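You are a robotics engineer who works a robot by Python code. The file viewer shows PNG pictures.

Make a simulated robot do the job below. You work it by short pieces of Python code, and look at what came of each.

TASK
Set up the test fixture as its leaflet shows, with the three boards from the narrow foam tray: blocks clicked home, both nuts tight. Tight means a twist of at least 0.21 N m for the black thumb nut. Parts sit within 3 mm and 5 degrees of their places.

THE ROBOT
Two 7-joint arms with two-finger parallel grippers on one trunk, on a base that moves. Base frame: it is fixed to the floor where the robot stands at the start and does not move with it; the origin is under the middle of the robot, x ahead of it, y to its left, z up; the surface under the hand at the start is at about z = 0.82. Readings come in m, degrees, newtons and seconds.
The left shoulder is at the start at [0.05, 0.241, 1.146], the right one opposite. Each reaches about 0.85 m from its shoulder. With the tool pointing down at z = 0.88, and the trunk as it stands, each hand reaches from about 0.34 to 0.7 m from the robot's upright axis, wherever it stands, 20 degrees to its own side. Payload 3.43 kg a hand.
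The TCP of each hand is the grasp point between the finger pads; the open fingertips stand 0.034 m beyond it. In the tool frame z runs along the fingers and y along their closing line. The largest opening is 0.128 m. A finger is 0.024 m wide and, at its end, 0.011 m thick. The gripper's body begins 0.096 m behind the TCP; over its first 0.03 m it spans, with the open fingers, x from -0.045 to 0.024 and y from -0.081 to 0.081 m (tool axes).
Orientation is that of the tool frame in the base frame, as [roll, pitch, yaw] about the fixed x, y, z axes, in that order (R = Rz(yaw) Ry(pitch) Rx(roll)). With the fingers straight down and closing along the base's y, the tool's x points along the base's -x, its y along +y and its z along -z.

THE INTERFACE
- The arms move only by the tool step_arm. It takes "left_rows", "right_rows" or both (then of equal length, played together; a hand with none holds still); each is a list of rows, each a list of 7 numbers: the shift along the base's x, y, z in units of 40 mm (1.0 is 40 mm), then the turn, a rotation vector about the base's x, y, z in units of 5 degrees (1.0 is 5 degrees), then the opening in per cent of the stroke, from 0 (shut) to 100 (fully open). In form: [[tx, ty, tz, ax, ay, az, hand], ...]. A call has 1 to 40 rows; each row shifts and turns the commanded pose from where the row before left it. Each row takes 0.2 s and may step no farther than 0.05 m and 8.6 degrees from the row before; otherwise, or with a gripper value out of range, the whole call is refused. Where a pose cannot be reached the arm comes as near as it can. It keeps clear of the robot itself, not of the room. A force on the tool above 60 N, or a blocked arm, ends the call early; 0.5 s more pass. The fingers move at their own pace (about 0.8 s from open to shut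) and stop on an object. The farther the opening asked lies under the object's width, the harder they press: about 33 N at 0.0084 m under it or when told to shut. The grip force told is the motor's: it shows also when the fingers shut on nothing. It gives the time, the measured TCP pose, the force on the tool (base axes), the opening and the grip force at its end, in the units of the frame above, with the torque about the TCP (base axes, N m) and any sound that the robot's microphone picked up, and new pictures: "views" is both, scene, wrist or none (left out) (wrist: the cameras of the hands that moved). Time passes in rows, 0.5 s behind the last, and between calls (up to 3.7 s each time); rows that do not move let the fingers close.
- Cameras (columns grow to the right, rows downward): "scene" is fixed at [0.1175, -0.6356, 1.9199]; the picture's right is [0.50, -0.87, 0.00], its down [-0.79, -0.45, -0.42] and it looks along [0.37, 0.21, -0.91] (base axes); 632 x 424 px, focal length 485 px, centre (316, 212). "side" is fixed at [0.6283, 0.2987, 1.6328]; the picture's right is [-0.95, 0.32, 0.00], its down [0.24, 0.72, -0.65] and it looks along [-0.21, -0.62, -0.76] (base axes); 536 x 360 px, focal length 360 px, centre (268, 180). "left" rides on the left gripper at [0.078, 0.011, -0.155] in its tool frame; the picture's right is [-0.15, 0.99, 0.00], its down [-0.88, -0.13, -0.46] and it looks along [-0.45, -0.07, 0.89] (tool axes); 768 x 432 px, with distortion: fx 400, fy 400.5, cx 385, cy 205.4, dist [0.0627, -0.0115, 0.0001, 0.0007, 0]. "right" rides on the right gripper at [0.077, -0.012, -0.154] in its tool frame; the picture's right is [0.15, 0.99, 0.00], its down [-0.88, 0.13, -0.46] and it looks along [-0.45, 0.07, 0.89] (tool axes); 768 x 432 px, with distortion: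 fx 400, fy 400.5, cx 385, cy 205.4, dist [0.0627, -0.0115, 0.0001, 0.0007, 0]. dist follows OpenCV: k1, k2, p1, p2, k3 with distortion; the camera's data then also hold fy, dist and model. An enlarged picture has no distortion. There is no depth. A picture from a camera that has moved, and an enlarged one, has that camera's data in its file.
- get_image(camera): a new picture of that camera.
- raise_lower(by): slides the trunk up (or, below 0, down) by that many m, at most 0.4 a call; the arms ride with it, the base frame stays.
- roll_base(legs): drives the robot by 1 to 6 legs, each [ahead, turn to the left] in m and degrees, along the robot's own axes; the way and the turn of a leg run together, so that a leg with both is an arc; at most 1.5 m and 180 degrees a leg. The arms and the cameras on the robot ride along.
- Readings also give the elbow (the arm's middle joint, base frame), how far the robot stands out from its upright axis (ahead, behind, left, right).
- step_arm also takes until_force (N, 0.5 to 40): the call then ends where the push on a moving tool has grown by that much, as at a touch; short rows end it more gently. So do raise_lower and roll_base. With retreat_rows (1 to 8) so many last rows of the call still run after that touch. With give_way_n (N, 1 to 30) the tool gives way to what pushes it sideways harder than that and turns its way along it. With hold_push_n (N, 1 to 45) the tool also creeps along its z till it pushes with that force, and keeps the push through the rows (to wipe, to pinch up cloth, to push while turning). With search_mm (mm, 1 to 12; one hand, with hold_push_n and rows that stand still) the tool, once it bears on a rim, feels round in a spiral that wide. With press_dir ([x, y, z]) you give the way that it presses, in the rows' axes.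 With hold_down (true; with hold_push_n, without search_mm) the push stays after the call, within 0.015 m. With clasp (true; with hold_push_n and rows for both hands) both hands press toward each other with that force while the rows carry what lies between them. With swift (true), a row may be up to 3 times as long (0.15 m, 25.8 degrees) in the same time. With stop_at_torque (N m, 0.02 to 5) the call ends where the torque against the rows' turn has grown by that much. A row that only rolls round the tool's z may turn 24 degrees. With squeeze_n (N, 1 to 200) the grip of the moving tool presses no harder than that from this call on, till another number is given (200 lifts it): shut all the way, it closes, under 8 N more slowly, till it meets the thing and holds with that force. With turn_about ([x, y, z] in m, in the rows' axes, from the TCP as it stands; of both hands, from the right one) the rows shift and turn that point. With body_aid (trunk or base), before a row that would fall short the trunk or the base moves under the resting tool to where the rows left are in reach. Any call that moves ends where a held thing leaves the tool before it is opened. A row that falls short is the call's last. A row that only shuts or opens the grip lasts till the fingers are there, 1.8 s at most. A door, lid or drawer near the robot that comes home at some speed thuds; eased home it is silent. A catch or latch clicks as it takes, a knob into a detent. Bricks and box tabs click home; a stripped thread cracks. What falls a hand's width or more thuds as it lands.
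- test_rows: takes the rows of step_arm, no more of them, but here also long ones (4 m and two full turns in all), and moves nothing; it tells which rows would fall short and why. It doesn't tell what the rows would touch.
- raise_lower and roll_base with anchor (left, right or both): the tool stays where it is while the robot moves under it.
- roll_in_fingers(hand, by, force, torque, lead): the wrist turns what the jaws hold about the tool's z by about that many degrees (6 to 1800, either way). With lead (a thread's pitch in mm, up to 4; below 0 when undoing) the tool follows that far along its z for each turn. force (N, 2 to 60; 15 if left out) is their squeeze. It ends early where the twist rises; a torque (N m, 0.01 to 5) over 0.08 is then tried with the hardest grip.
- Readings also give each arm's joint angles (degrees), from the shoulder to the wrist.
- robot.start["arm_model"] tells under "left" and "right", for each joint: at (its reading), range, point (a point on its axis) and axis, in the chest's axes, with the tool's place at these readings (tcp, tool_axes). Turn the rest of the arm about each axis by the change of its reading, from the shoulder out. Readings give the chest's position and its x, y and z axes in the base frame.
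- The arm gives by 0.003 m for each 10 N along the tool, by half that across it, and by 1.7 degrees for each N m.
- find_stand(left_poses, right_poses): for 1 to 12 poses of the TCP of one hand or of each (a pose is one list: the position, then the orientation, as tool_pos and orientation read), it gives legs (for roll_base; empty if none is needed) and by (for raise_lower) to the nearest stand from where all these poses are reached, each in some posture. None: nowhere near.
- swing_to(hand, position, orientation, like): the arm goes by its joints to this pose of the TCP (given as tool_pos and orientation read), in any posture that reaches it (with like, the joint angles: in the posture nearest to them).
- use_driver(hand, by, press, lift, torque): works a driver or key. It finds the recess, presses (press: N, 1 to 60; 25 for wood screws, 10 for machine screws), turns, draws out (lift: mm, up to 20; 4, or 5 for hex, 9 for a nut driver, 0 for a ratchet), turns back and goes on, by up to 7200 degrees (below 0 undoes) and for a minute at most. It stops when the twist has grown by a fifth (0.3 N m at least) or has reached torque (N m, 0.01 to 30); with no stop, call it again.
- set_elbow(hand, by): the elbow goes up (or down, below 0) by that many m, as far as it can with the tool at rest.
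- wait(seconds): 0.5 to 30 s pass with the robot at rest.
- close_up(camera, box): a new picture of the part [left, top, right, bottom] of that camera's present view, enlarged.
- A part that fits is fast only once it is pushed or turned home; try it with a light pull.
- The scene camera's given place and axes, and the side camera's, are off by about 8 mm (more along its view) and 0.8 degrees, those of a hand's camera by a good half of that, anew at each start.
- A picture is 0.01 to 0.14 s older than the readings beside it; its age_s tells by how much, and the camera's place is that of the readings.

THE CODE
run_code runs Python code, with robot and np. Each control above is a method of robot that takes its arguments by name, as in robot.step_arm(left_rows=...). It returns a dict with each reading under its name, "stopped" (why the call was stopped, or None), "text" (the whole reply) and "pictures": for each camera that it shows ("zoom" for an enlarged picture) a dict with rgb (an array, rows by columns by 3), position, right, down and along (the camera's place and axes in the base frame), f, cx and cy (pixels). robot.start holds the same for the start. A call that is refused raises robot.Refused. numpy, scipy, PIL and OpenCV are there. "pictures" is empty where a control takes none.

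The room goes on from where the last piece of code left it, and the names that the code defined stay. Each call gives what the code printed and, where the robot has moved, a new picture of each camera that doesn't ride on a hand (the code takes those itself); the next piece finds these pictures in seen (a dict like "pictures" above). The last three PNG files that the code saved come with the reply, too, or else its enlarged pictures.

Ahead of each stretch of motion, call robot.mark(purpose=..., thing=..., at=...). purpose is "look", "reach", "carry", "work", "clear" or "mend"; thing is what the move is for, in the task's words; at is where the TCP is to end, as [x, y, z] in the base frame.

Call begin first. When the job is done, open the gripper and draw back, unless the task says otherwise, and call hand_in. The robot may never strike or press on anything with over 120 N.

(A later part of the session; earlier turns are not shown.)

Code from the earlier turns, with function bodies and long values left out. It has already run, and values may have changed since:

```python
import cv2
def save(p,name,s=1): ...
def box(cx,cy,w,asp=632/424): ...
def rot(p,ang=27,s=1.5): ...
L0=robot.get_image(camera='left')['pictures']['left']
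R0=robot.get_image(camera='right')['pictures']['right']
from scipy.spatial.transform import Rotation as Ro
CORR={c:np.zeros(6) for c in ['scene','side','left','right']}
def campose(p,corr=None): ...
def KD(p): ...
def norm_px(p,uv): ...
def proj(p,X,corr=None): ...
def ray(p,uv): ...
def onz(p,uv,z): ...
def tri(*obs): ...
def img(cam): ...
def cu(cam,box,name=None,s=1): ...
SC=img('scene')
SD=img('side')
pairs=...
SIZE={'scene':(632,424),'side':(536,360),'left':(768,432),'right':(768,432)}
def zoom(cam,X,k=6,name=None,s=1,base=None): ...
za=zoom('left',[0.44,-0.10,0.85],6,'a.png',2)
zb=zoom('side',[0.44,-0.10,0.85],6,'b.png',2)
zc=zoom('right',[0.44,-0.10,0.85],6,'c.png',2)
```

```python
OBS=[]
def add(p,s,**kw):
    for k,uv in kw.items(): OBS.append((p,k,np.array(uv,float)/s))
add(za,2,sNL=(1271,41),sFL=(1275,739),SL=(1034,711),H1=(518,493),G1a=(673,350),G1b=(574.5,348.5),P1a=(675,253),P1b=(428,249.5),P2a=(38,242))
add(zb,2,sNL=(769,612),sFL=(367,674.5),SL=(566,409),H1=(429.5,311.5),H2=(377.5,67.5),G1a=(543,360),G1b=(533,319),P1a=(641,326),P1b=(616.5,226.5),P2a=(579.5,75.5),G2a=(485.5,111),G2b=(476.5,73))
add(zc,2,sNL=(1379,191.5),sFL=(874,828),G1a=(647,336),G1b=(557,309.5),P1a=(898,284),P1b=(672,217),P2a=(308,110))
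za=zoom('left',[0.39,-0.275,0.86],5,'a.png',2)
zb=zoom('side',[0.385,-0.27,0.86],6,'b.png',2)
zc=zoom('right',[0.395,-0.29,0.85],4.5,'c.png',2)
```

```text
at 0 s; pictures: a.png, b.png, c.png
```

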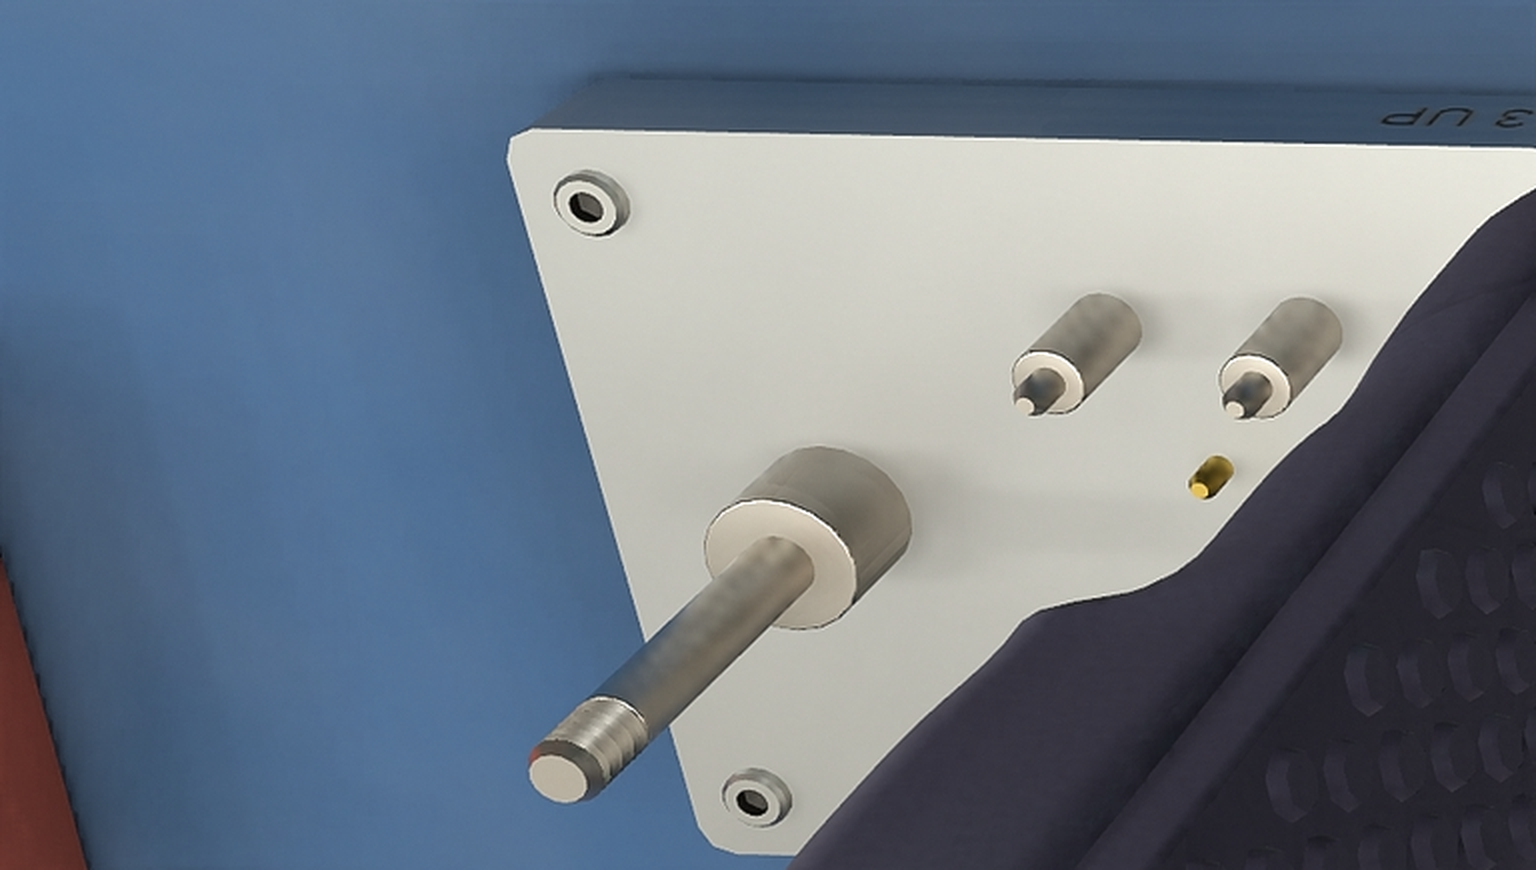

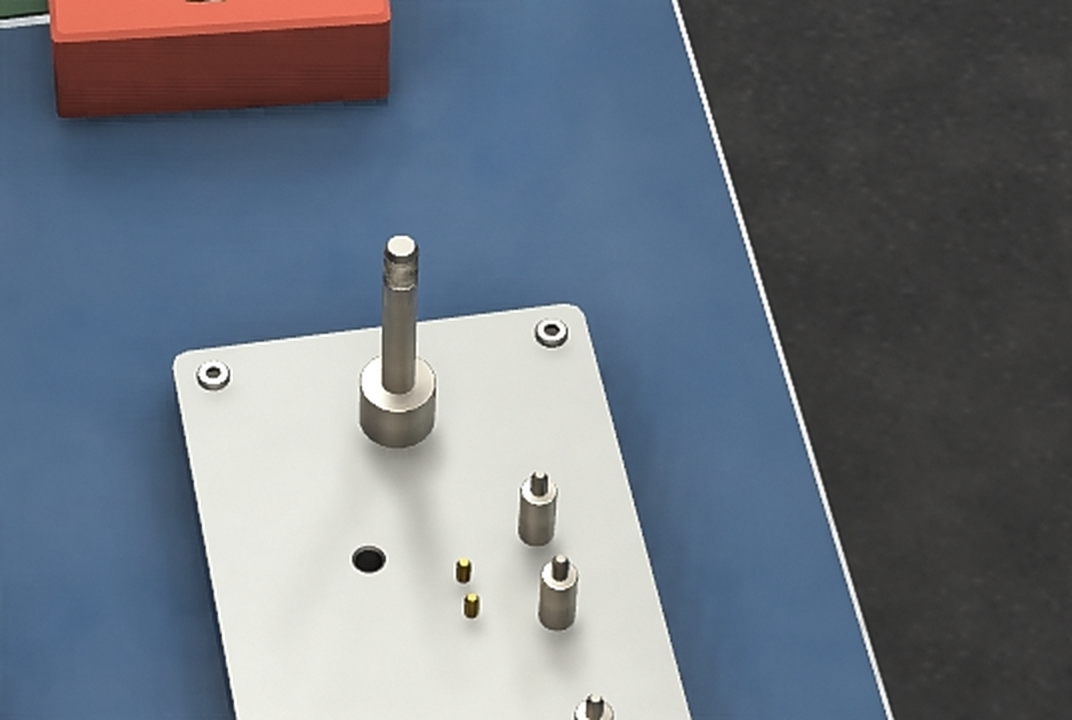

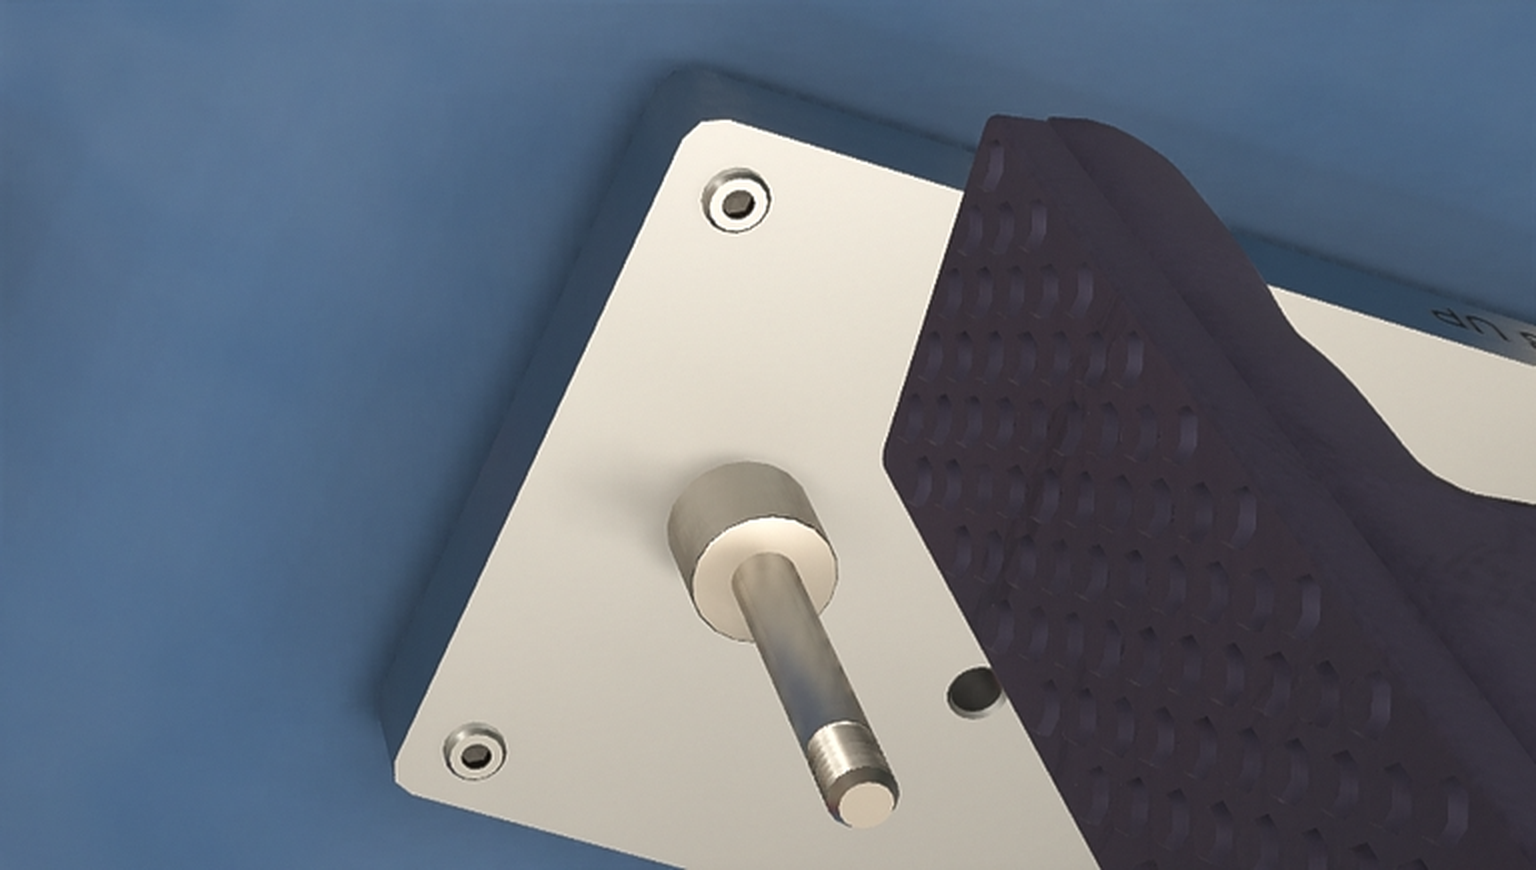

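```python
add(za,2,sNR=(586,207),sFR=(752.5,802),SR=(558,779),P3b=(1024,406.5),P3a=(1234,410),G3b=(1200,490.5))
add(zb,2,sNR=(551.5,329.5),sFR=(213,372),SR=(401,245.5),H3=(368.5,559),P3b=(540,476.5),P3a=(561,560),G3b=(463.5,563),G3a=(472,597.5),P2b=(596,699.5))
add(zc,2,sNR=(738.5,204.5),sFR=(476.5,755.5),SR=(867,805),H3=(976.5,693))
za=zoom('scene',[0.44,-0.115,0.85],6,'a.png',2)
zb=zoom('left',[0.55,-0.215,0.85],6,'b.png',2)
zc=zoom('right',[0.545,-0.22,0.85],6,'c.png',2)
```

```text
at 0 s; pictures: a.png, b.png, c.png
```

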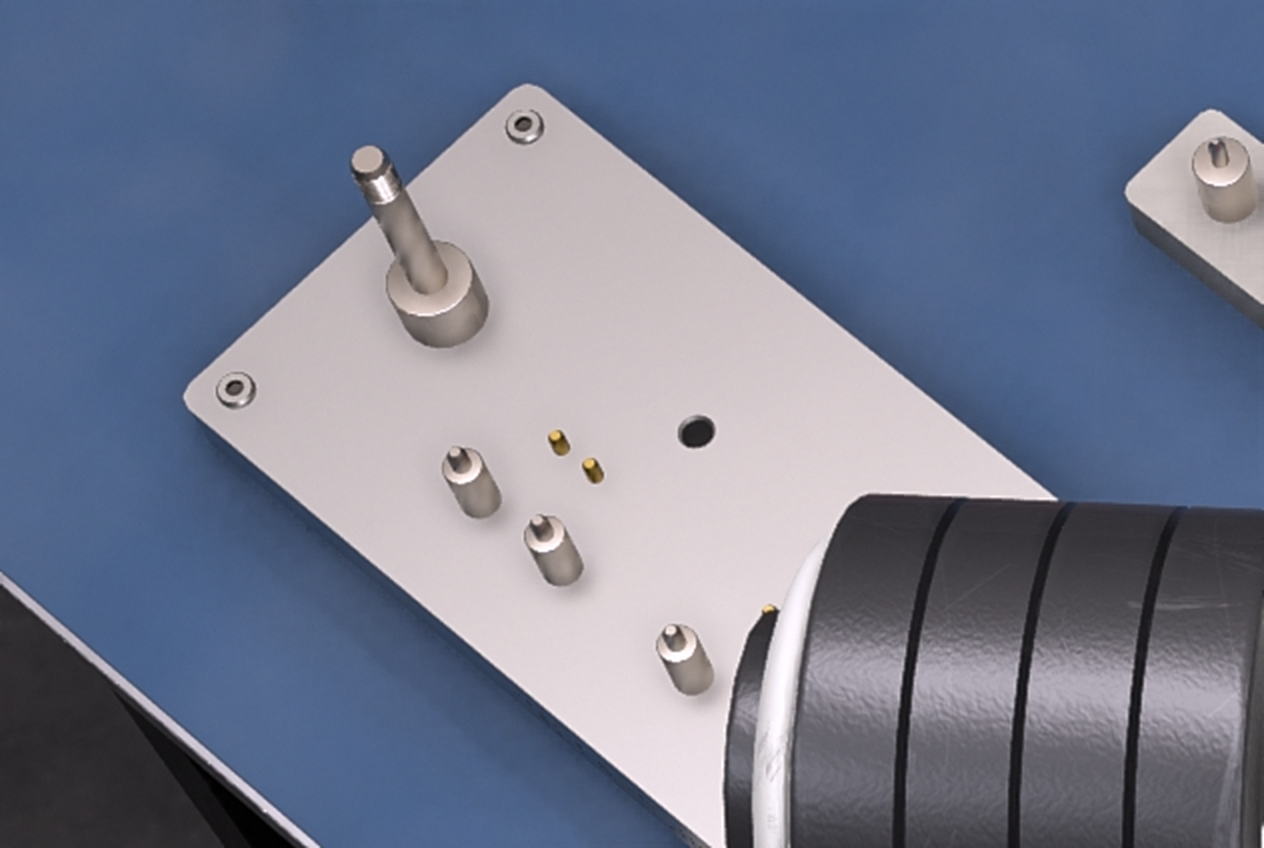

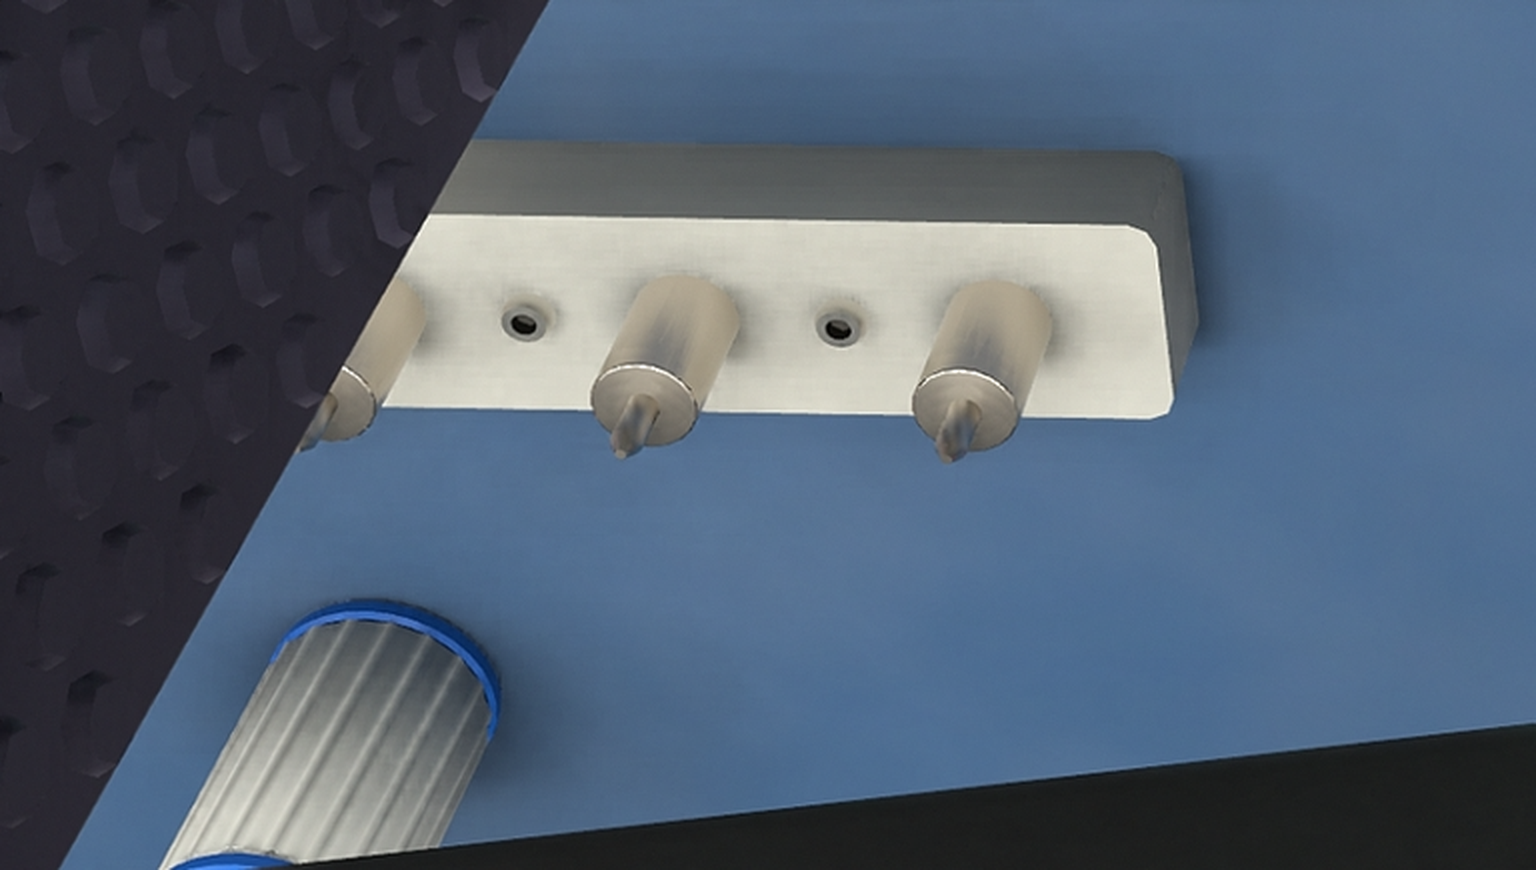

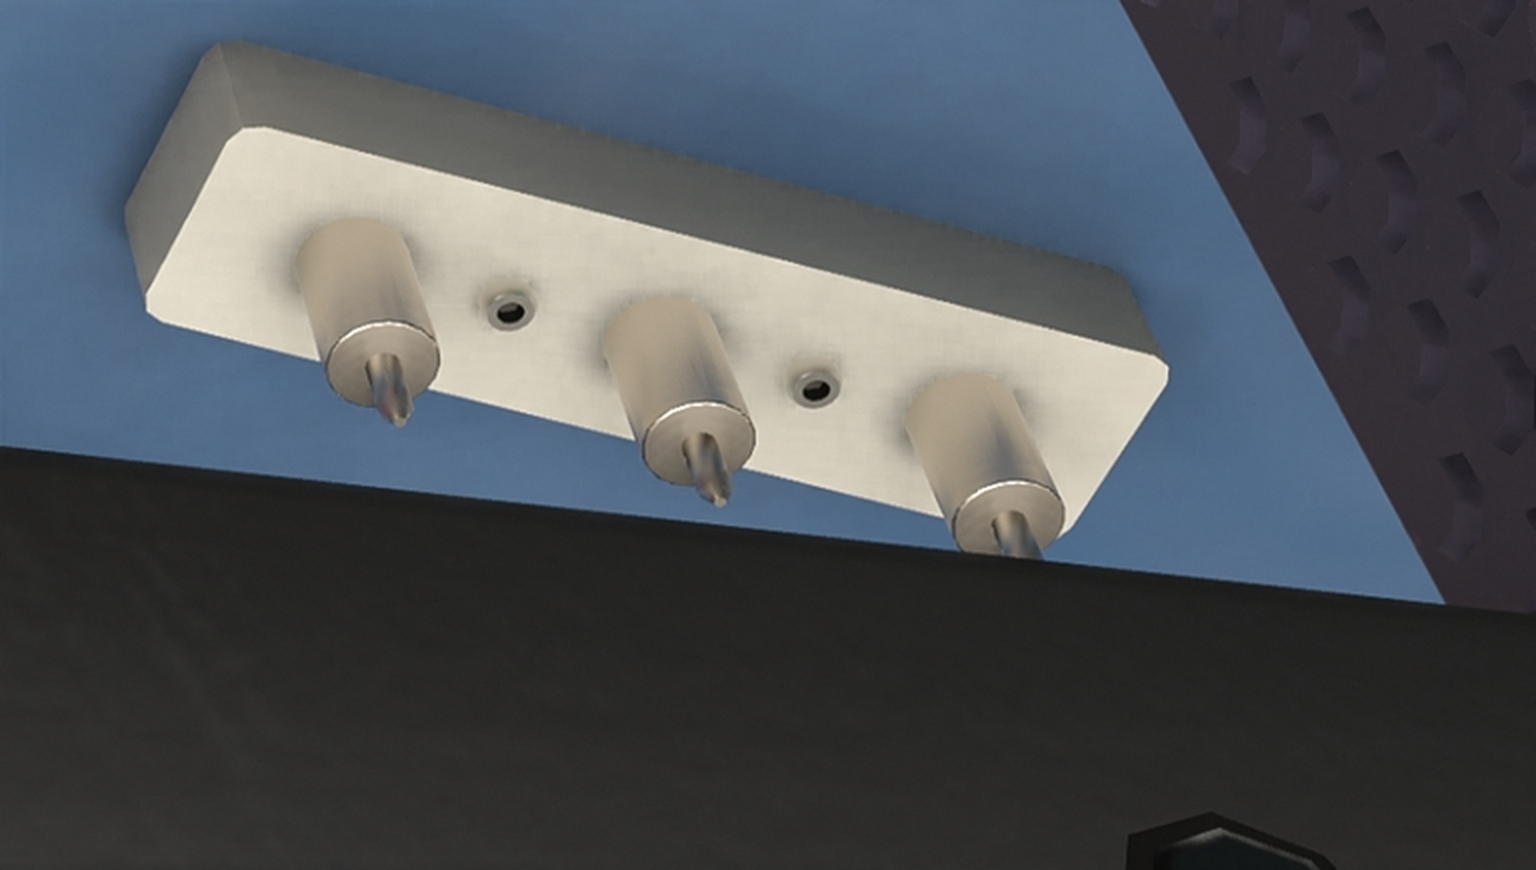

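```python
add(za,2,sNL=(234.5,387.5),sFL=(523.5,124),SL=(369,159),H1=(696.5,431),G1a=(556,436),G1b=(590,463.5),P1a=(455,452),P1b=(537,520.5),P2a=(671,631),T1=(1216,143))
add(zb,2,rs1=(839,329),rs2=(524,323.5),C1=(965,410),C2=(644,405),T1=(947,459),T2=(621,454))
add(zc,2,rs1=(817,389.5),rs2=(511,312),C1=(1008,522),C2=(699,443),C3=(382,363.5),T2=(719,502),T3=(399,422))
za=zoom('scene',[0.545,-0.22,0.85],6,'a.png',2)
zb=zoom('side',[0.545,-0.22,0.85],6,'b.png',2)
zc=zoom('right',[0.40,-0.47,0.84],5,'c.png',2)
```

```text
at 0 s; pictures: a.png, b.png, c.png
```

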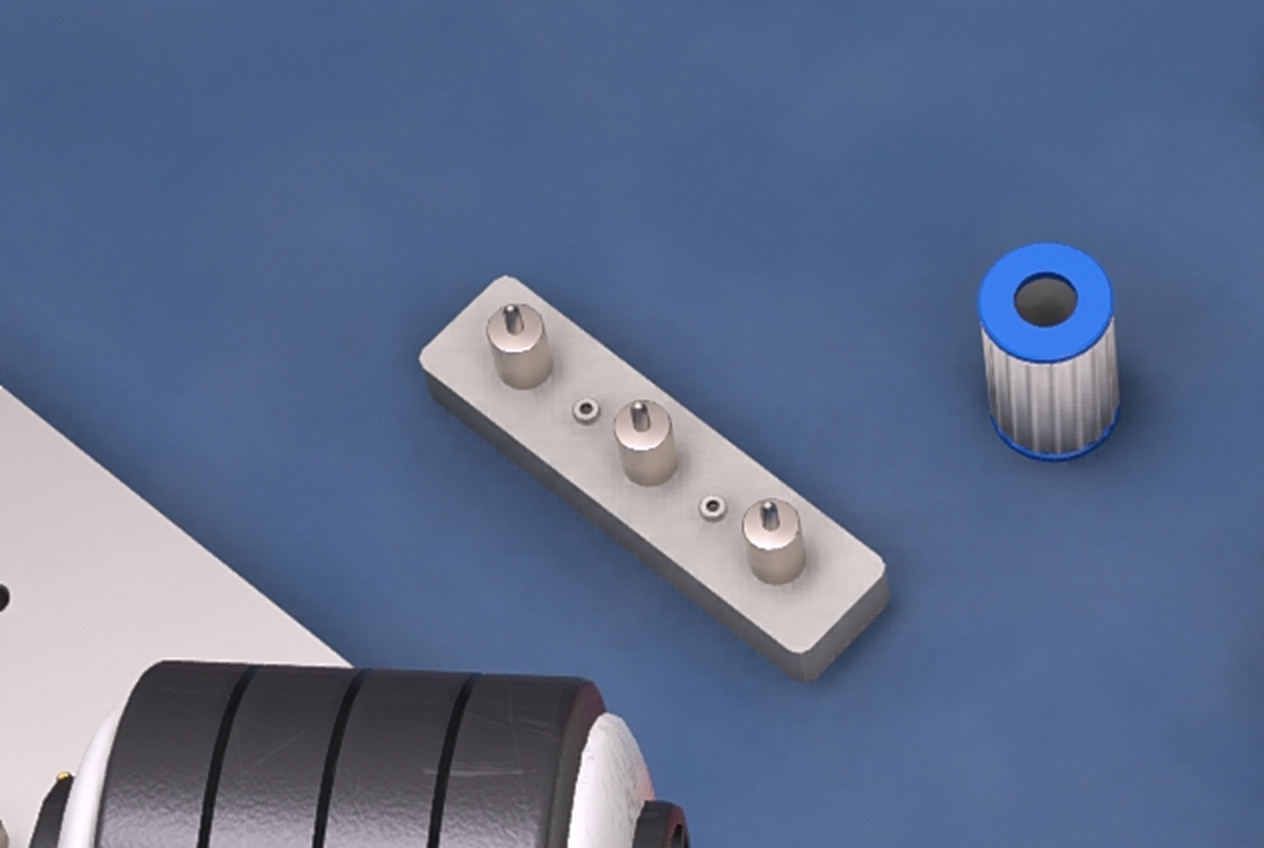

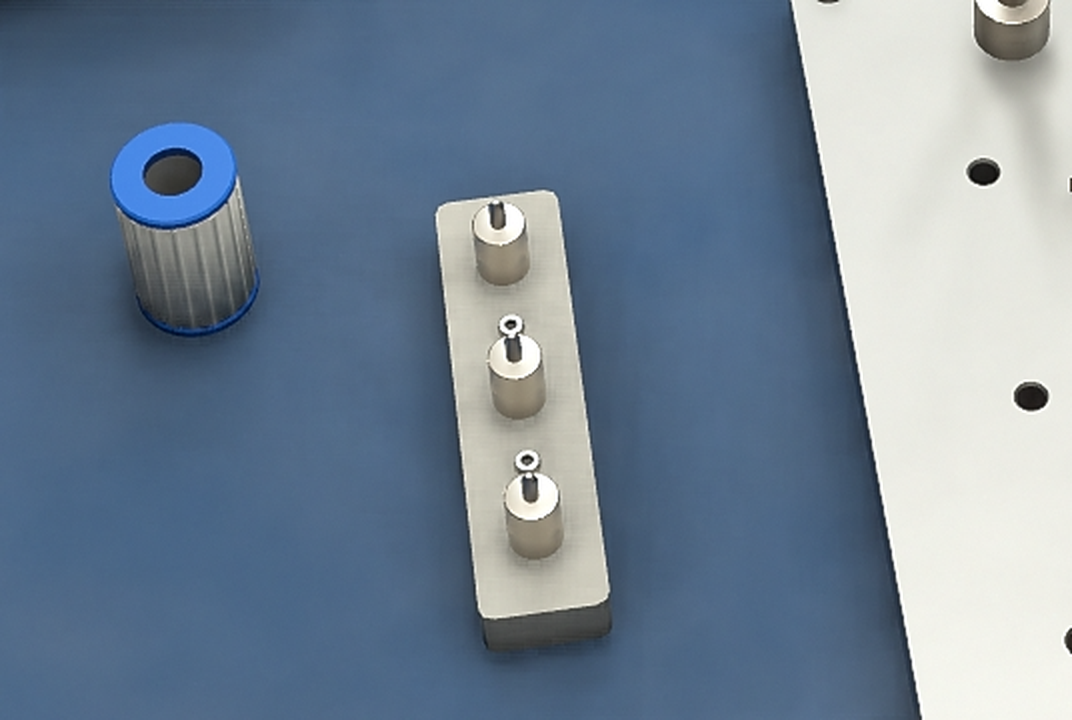

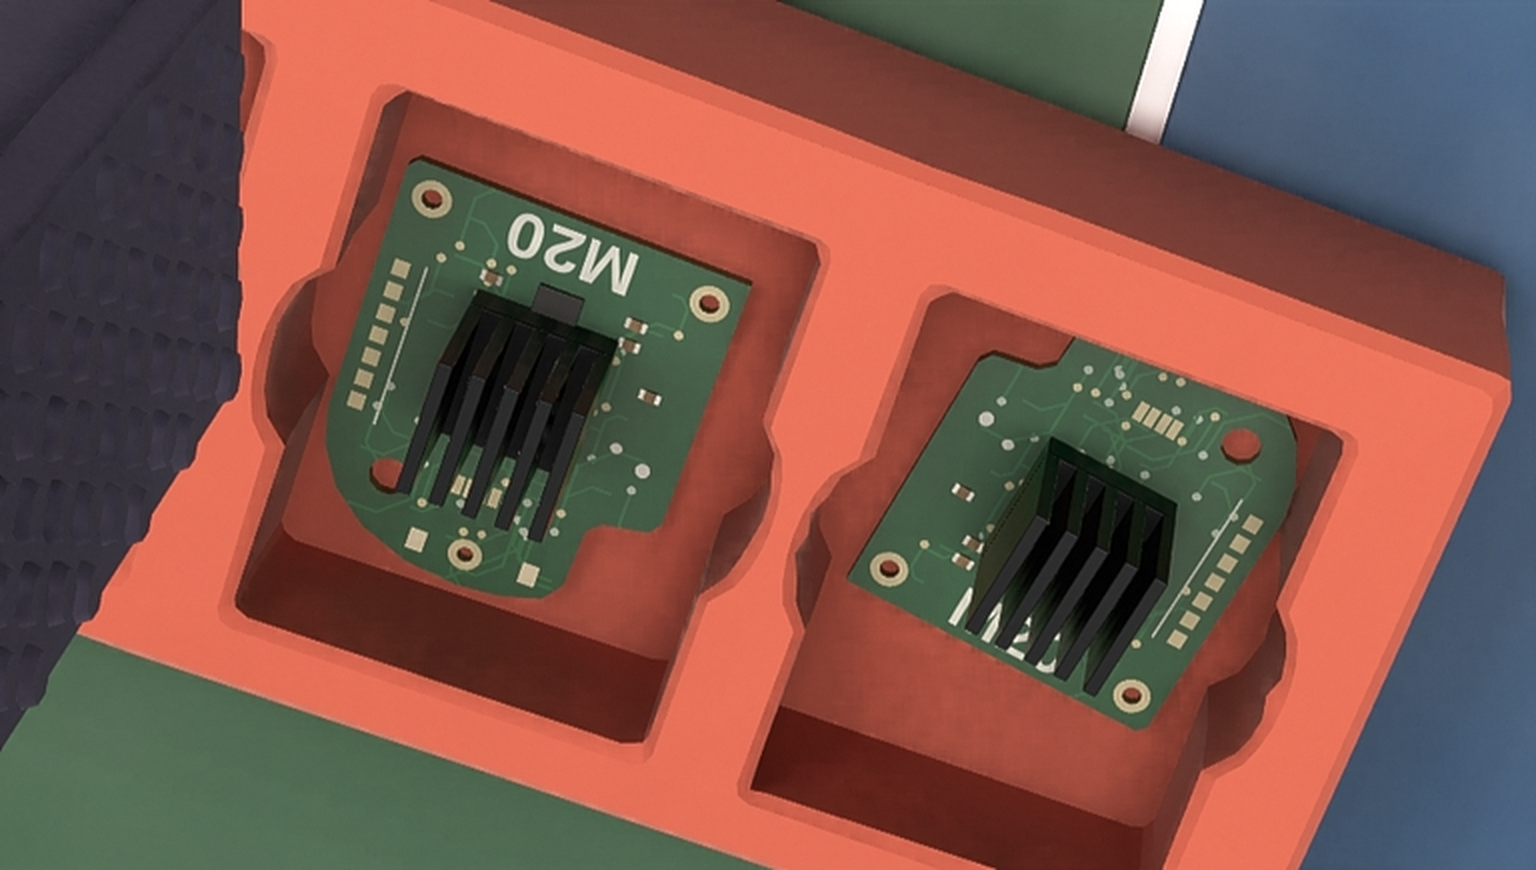

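```python
add(za,2,rs1=(585.5,408.5),rs2=(712.5,505.5),C1=(515,327.5),C2=(642.5,425),C3=(771,523),T1=(511,309),T2=(639,406),T3=(768,505),flt=(1046,299))
add(zb,2,rs1=(527,459.5),rs2=(511,324),C1=(531.5,496.5),C2=(515,358),C3=(499,224.5),flt=(172.5,172),H3=(983.5,171.5),H2=(1031,396))
add(zc,2,B2R=(431.5,199),B2L=(709,303.5),B2T=(464.5,554),B2H=(388,475),B1L=(888.5,568.5),B1R=(1131.5,695.5),B1H=(1241,445.5))
za=zoom('scene',[0.39,-0.5,0.835],6,'a.png',2)
zb=zoom('right',[0.34,-0.67,0.83],3,'b.png',2)
zc=zoom('scene',[0.37,-0.70,0.83],4,'c.png',2)
```

```text
at 0 s; pictures: a.png, b.png, c.png
```

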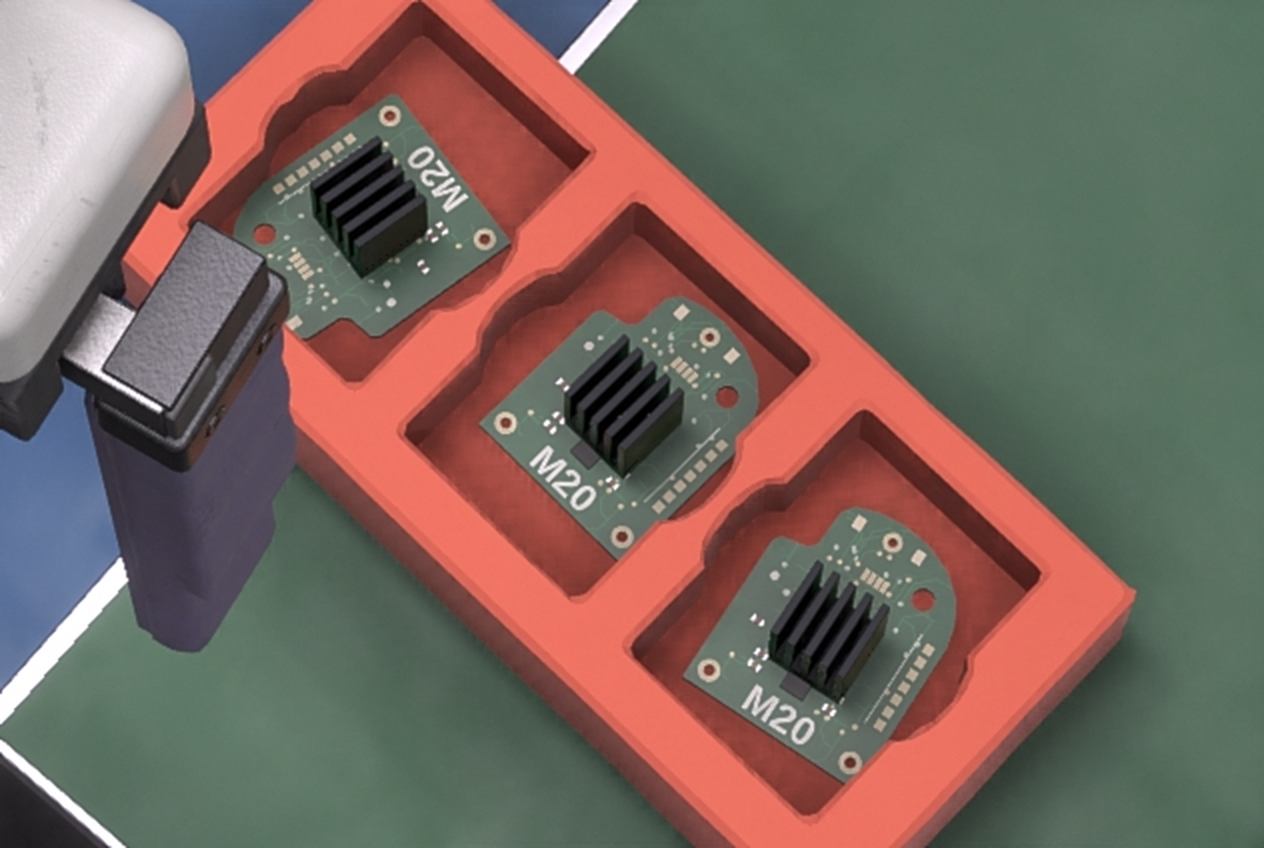

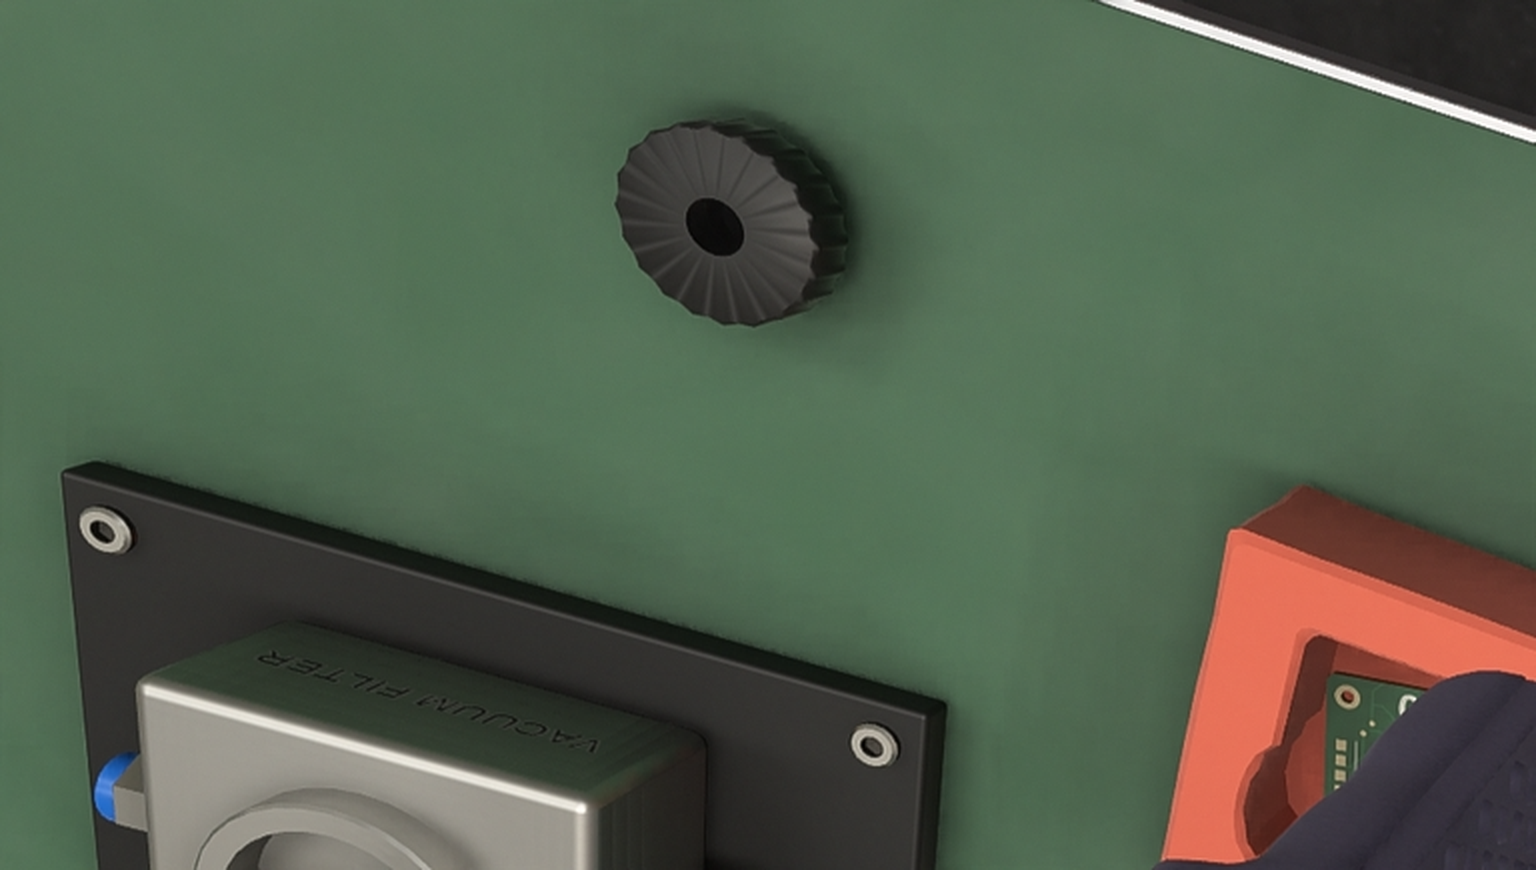

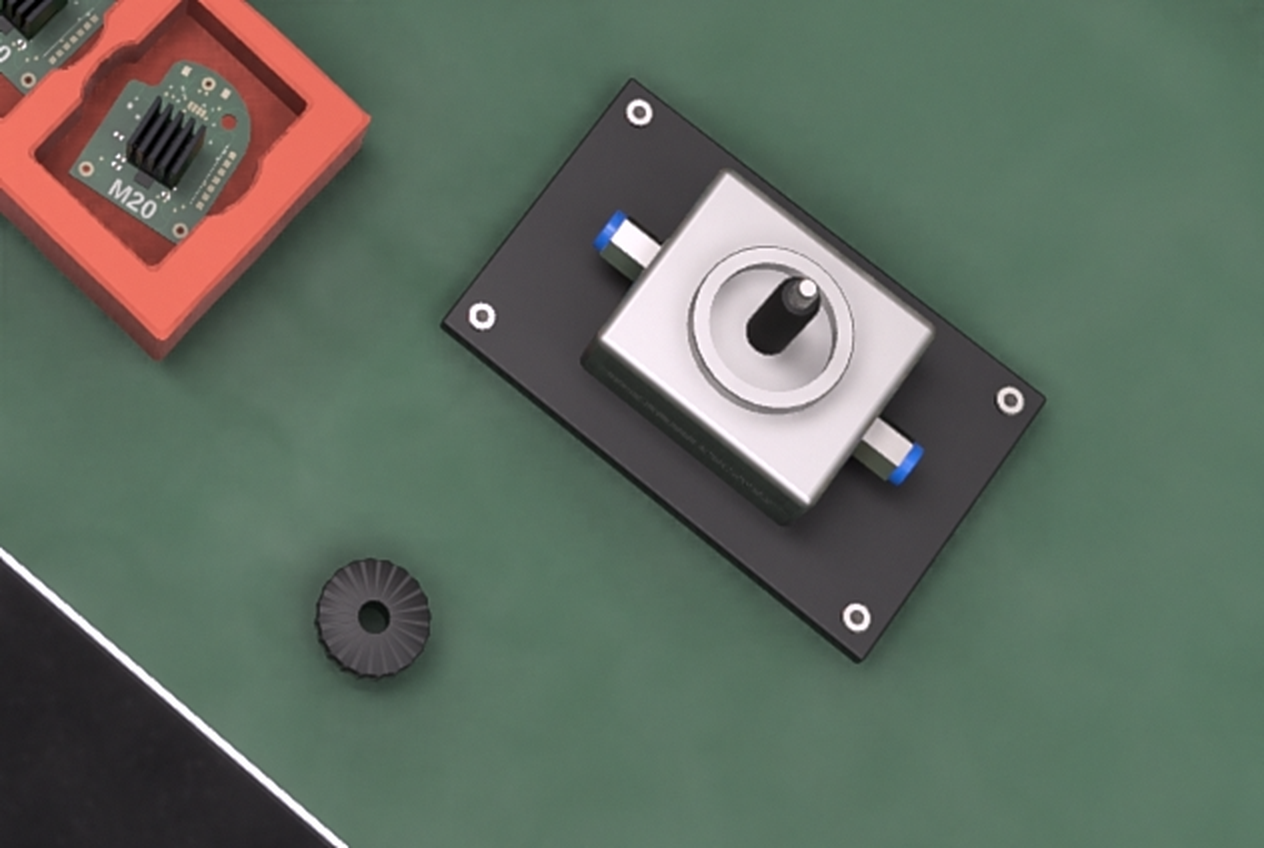

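```python
add(za,2,B1R=(389.5,116),B1L=(484,239.5),B1H=(264,234),B2L=(506,423),B2R=(621.5,537),B2H=(727,396.5),B2T=(709.5,337),B3L=(709,670),B3R=(850,762.5),B3H=(923.5,600),B3T=(892,542.5))
add(zb,2,N1=(715,226.5),vNR=(103,530.5),vNL=(873.5,746),B3R=(1346.5,696))
add(zc,2,N1=(373.5,616.5),vNR=(856.5,616.5),vNL=(482,315.5),vFL=(639,111.5),vFR=(1010.5,399.5),vT=(807,288))
za=zoom('side',[0.40,-0.77,0.835],4.5,'a.png',2)
zb=zoom('scene',[0.40,-0.90,0.83],6,'b.png',2)
zc=zoom('left',[0.55,0.03,0.85],6,'c.png',2)
```

```text
at 0 s; pictures: a.png, b.png, c.png
```

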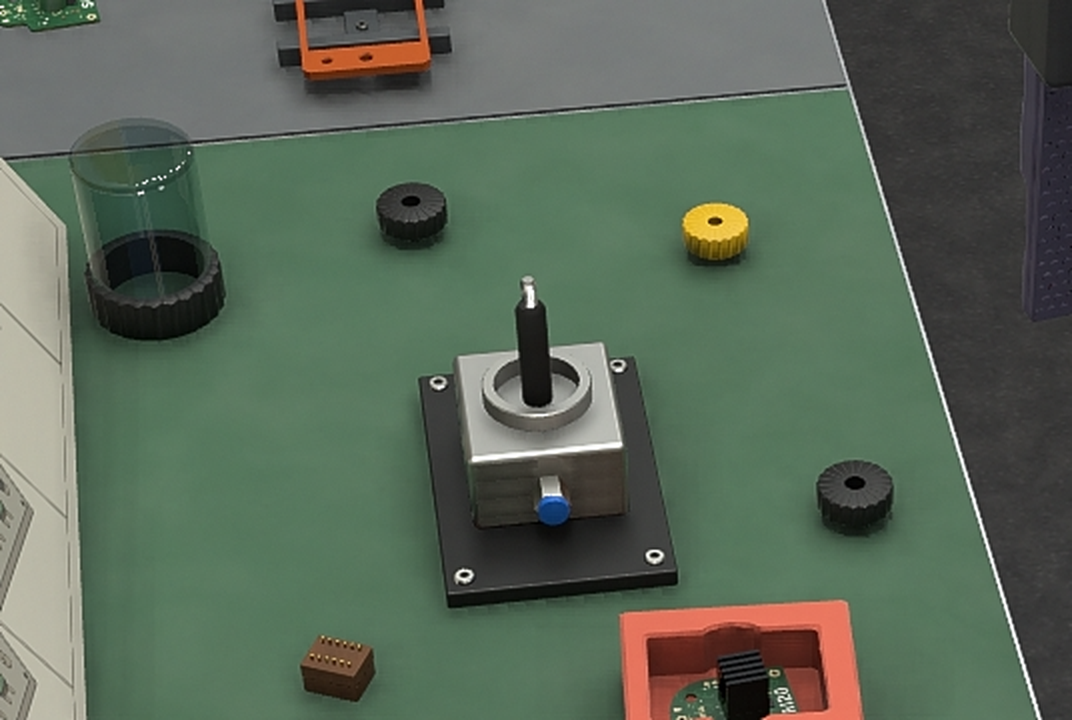

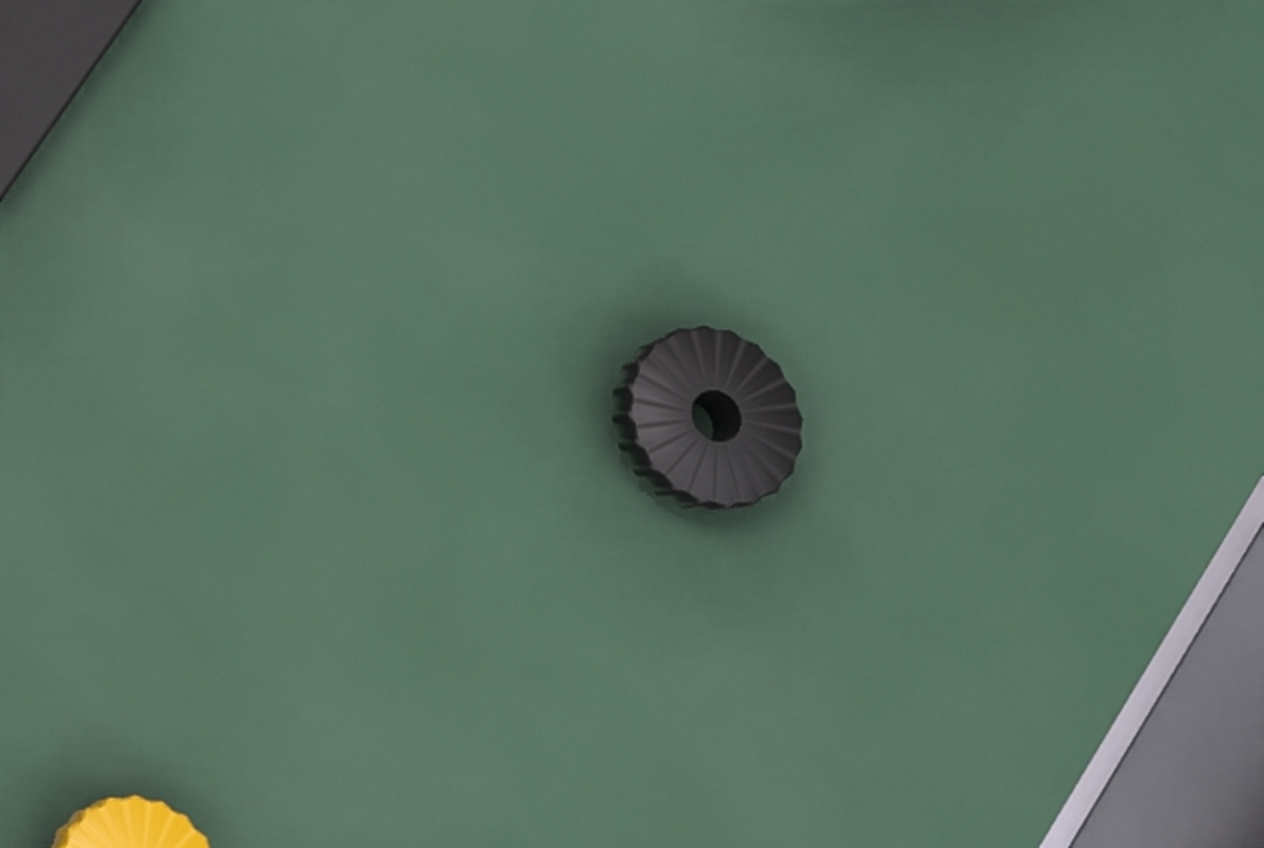

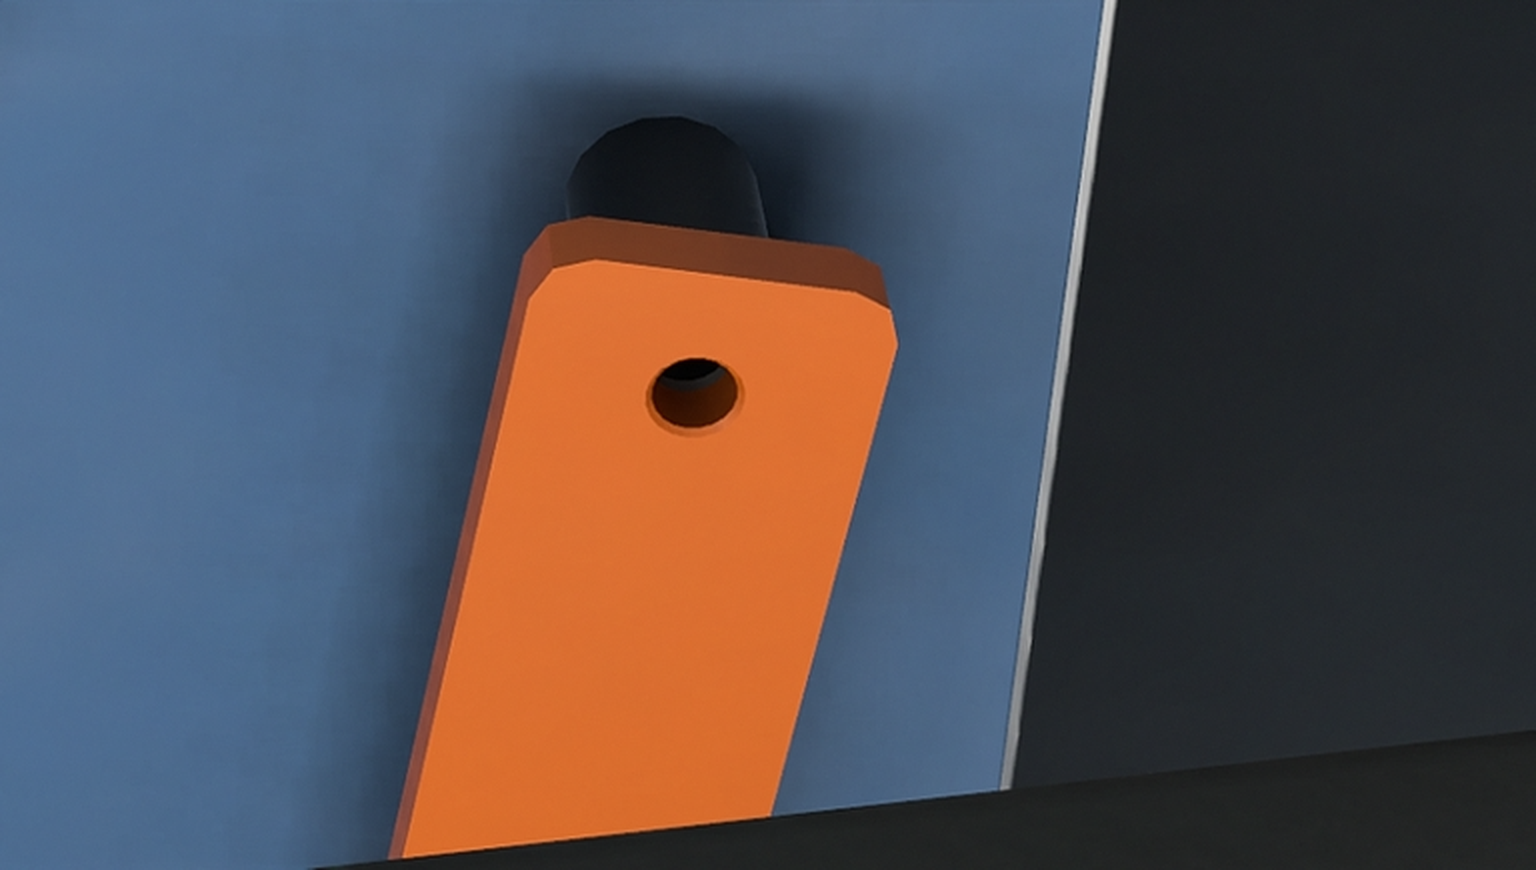

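```python
add(za,2,N1=(855,483),N2=(411,201.5),vNR=(618,364.5),vNL=(654.5,555),vFL=(464,575.5),vFR=(438,381.5),vT=(528,280))
add(zb,2,N2=(716.5,415.5))
add(zc,2,barN=(695,396))
za=zoom('side',[0.65,0.0,0.85],4,'a.png',2)
zb=zoom('scene',[0.645,0.0,0.85],5.5,'b.png',2)
zc=zoom('right',[0.54,0.03,0.85],6,'c.png',2)
```

```text
at 0 s; pictures: a.png, b.png, c.png
```

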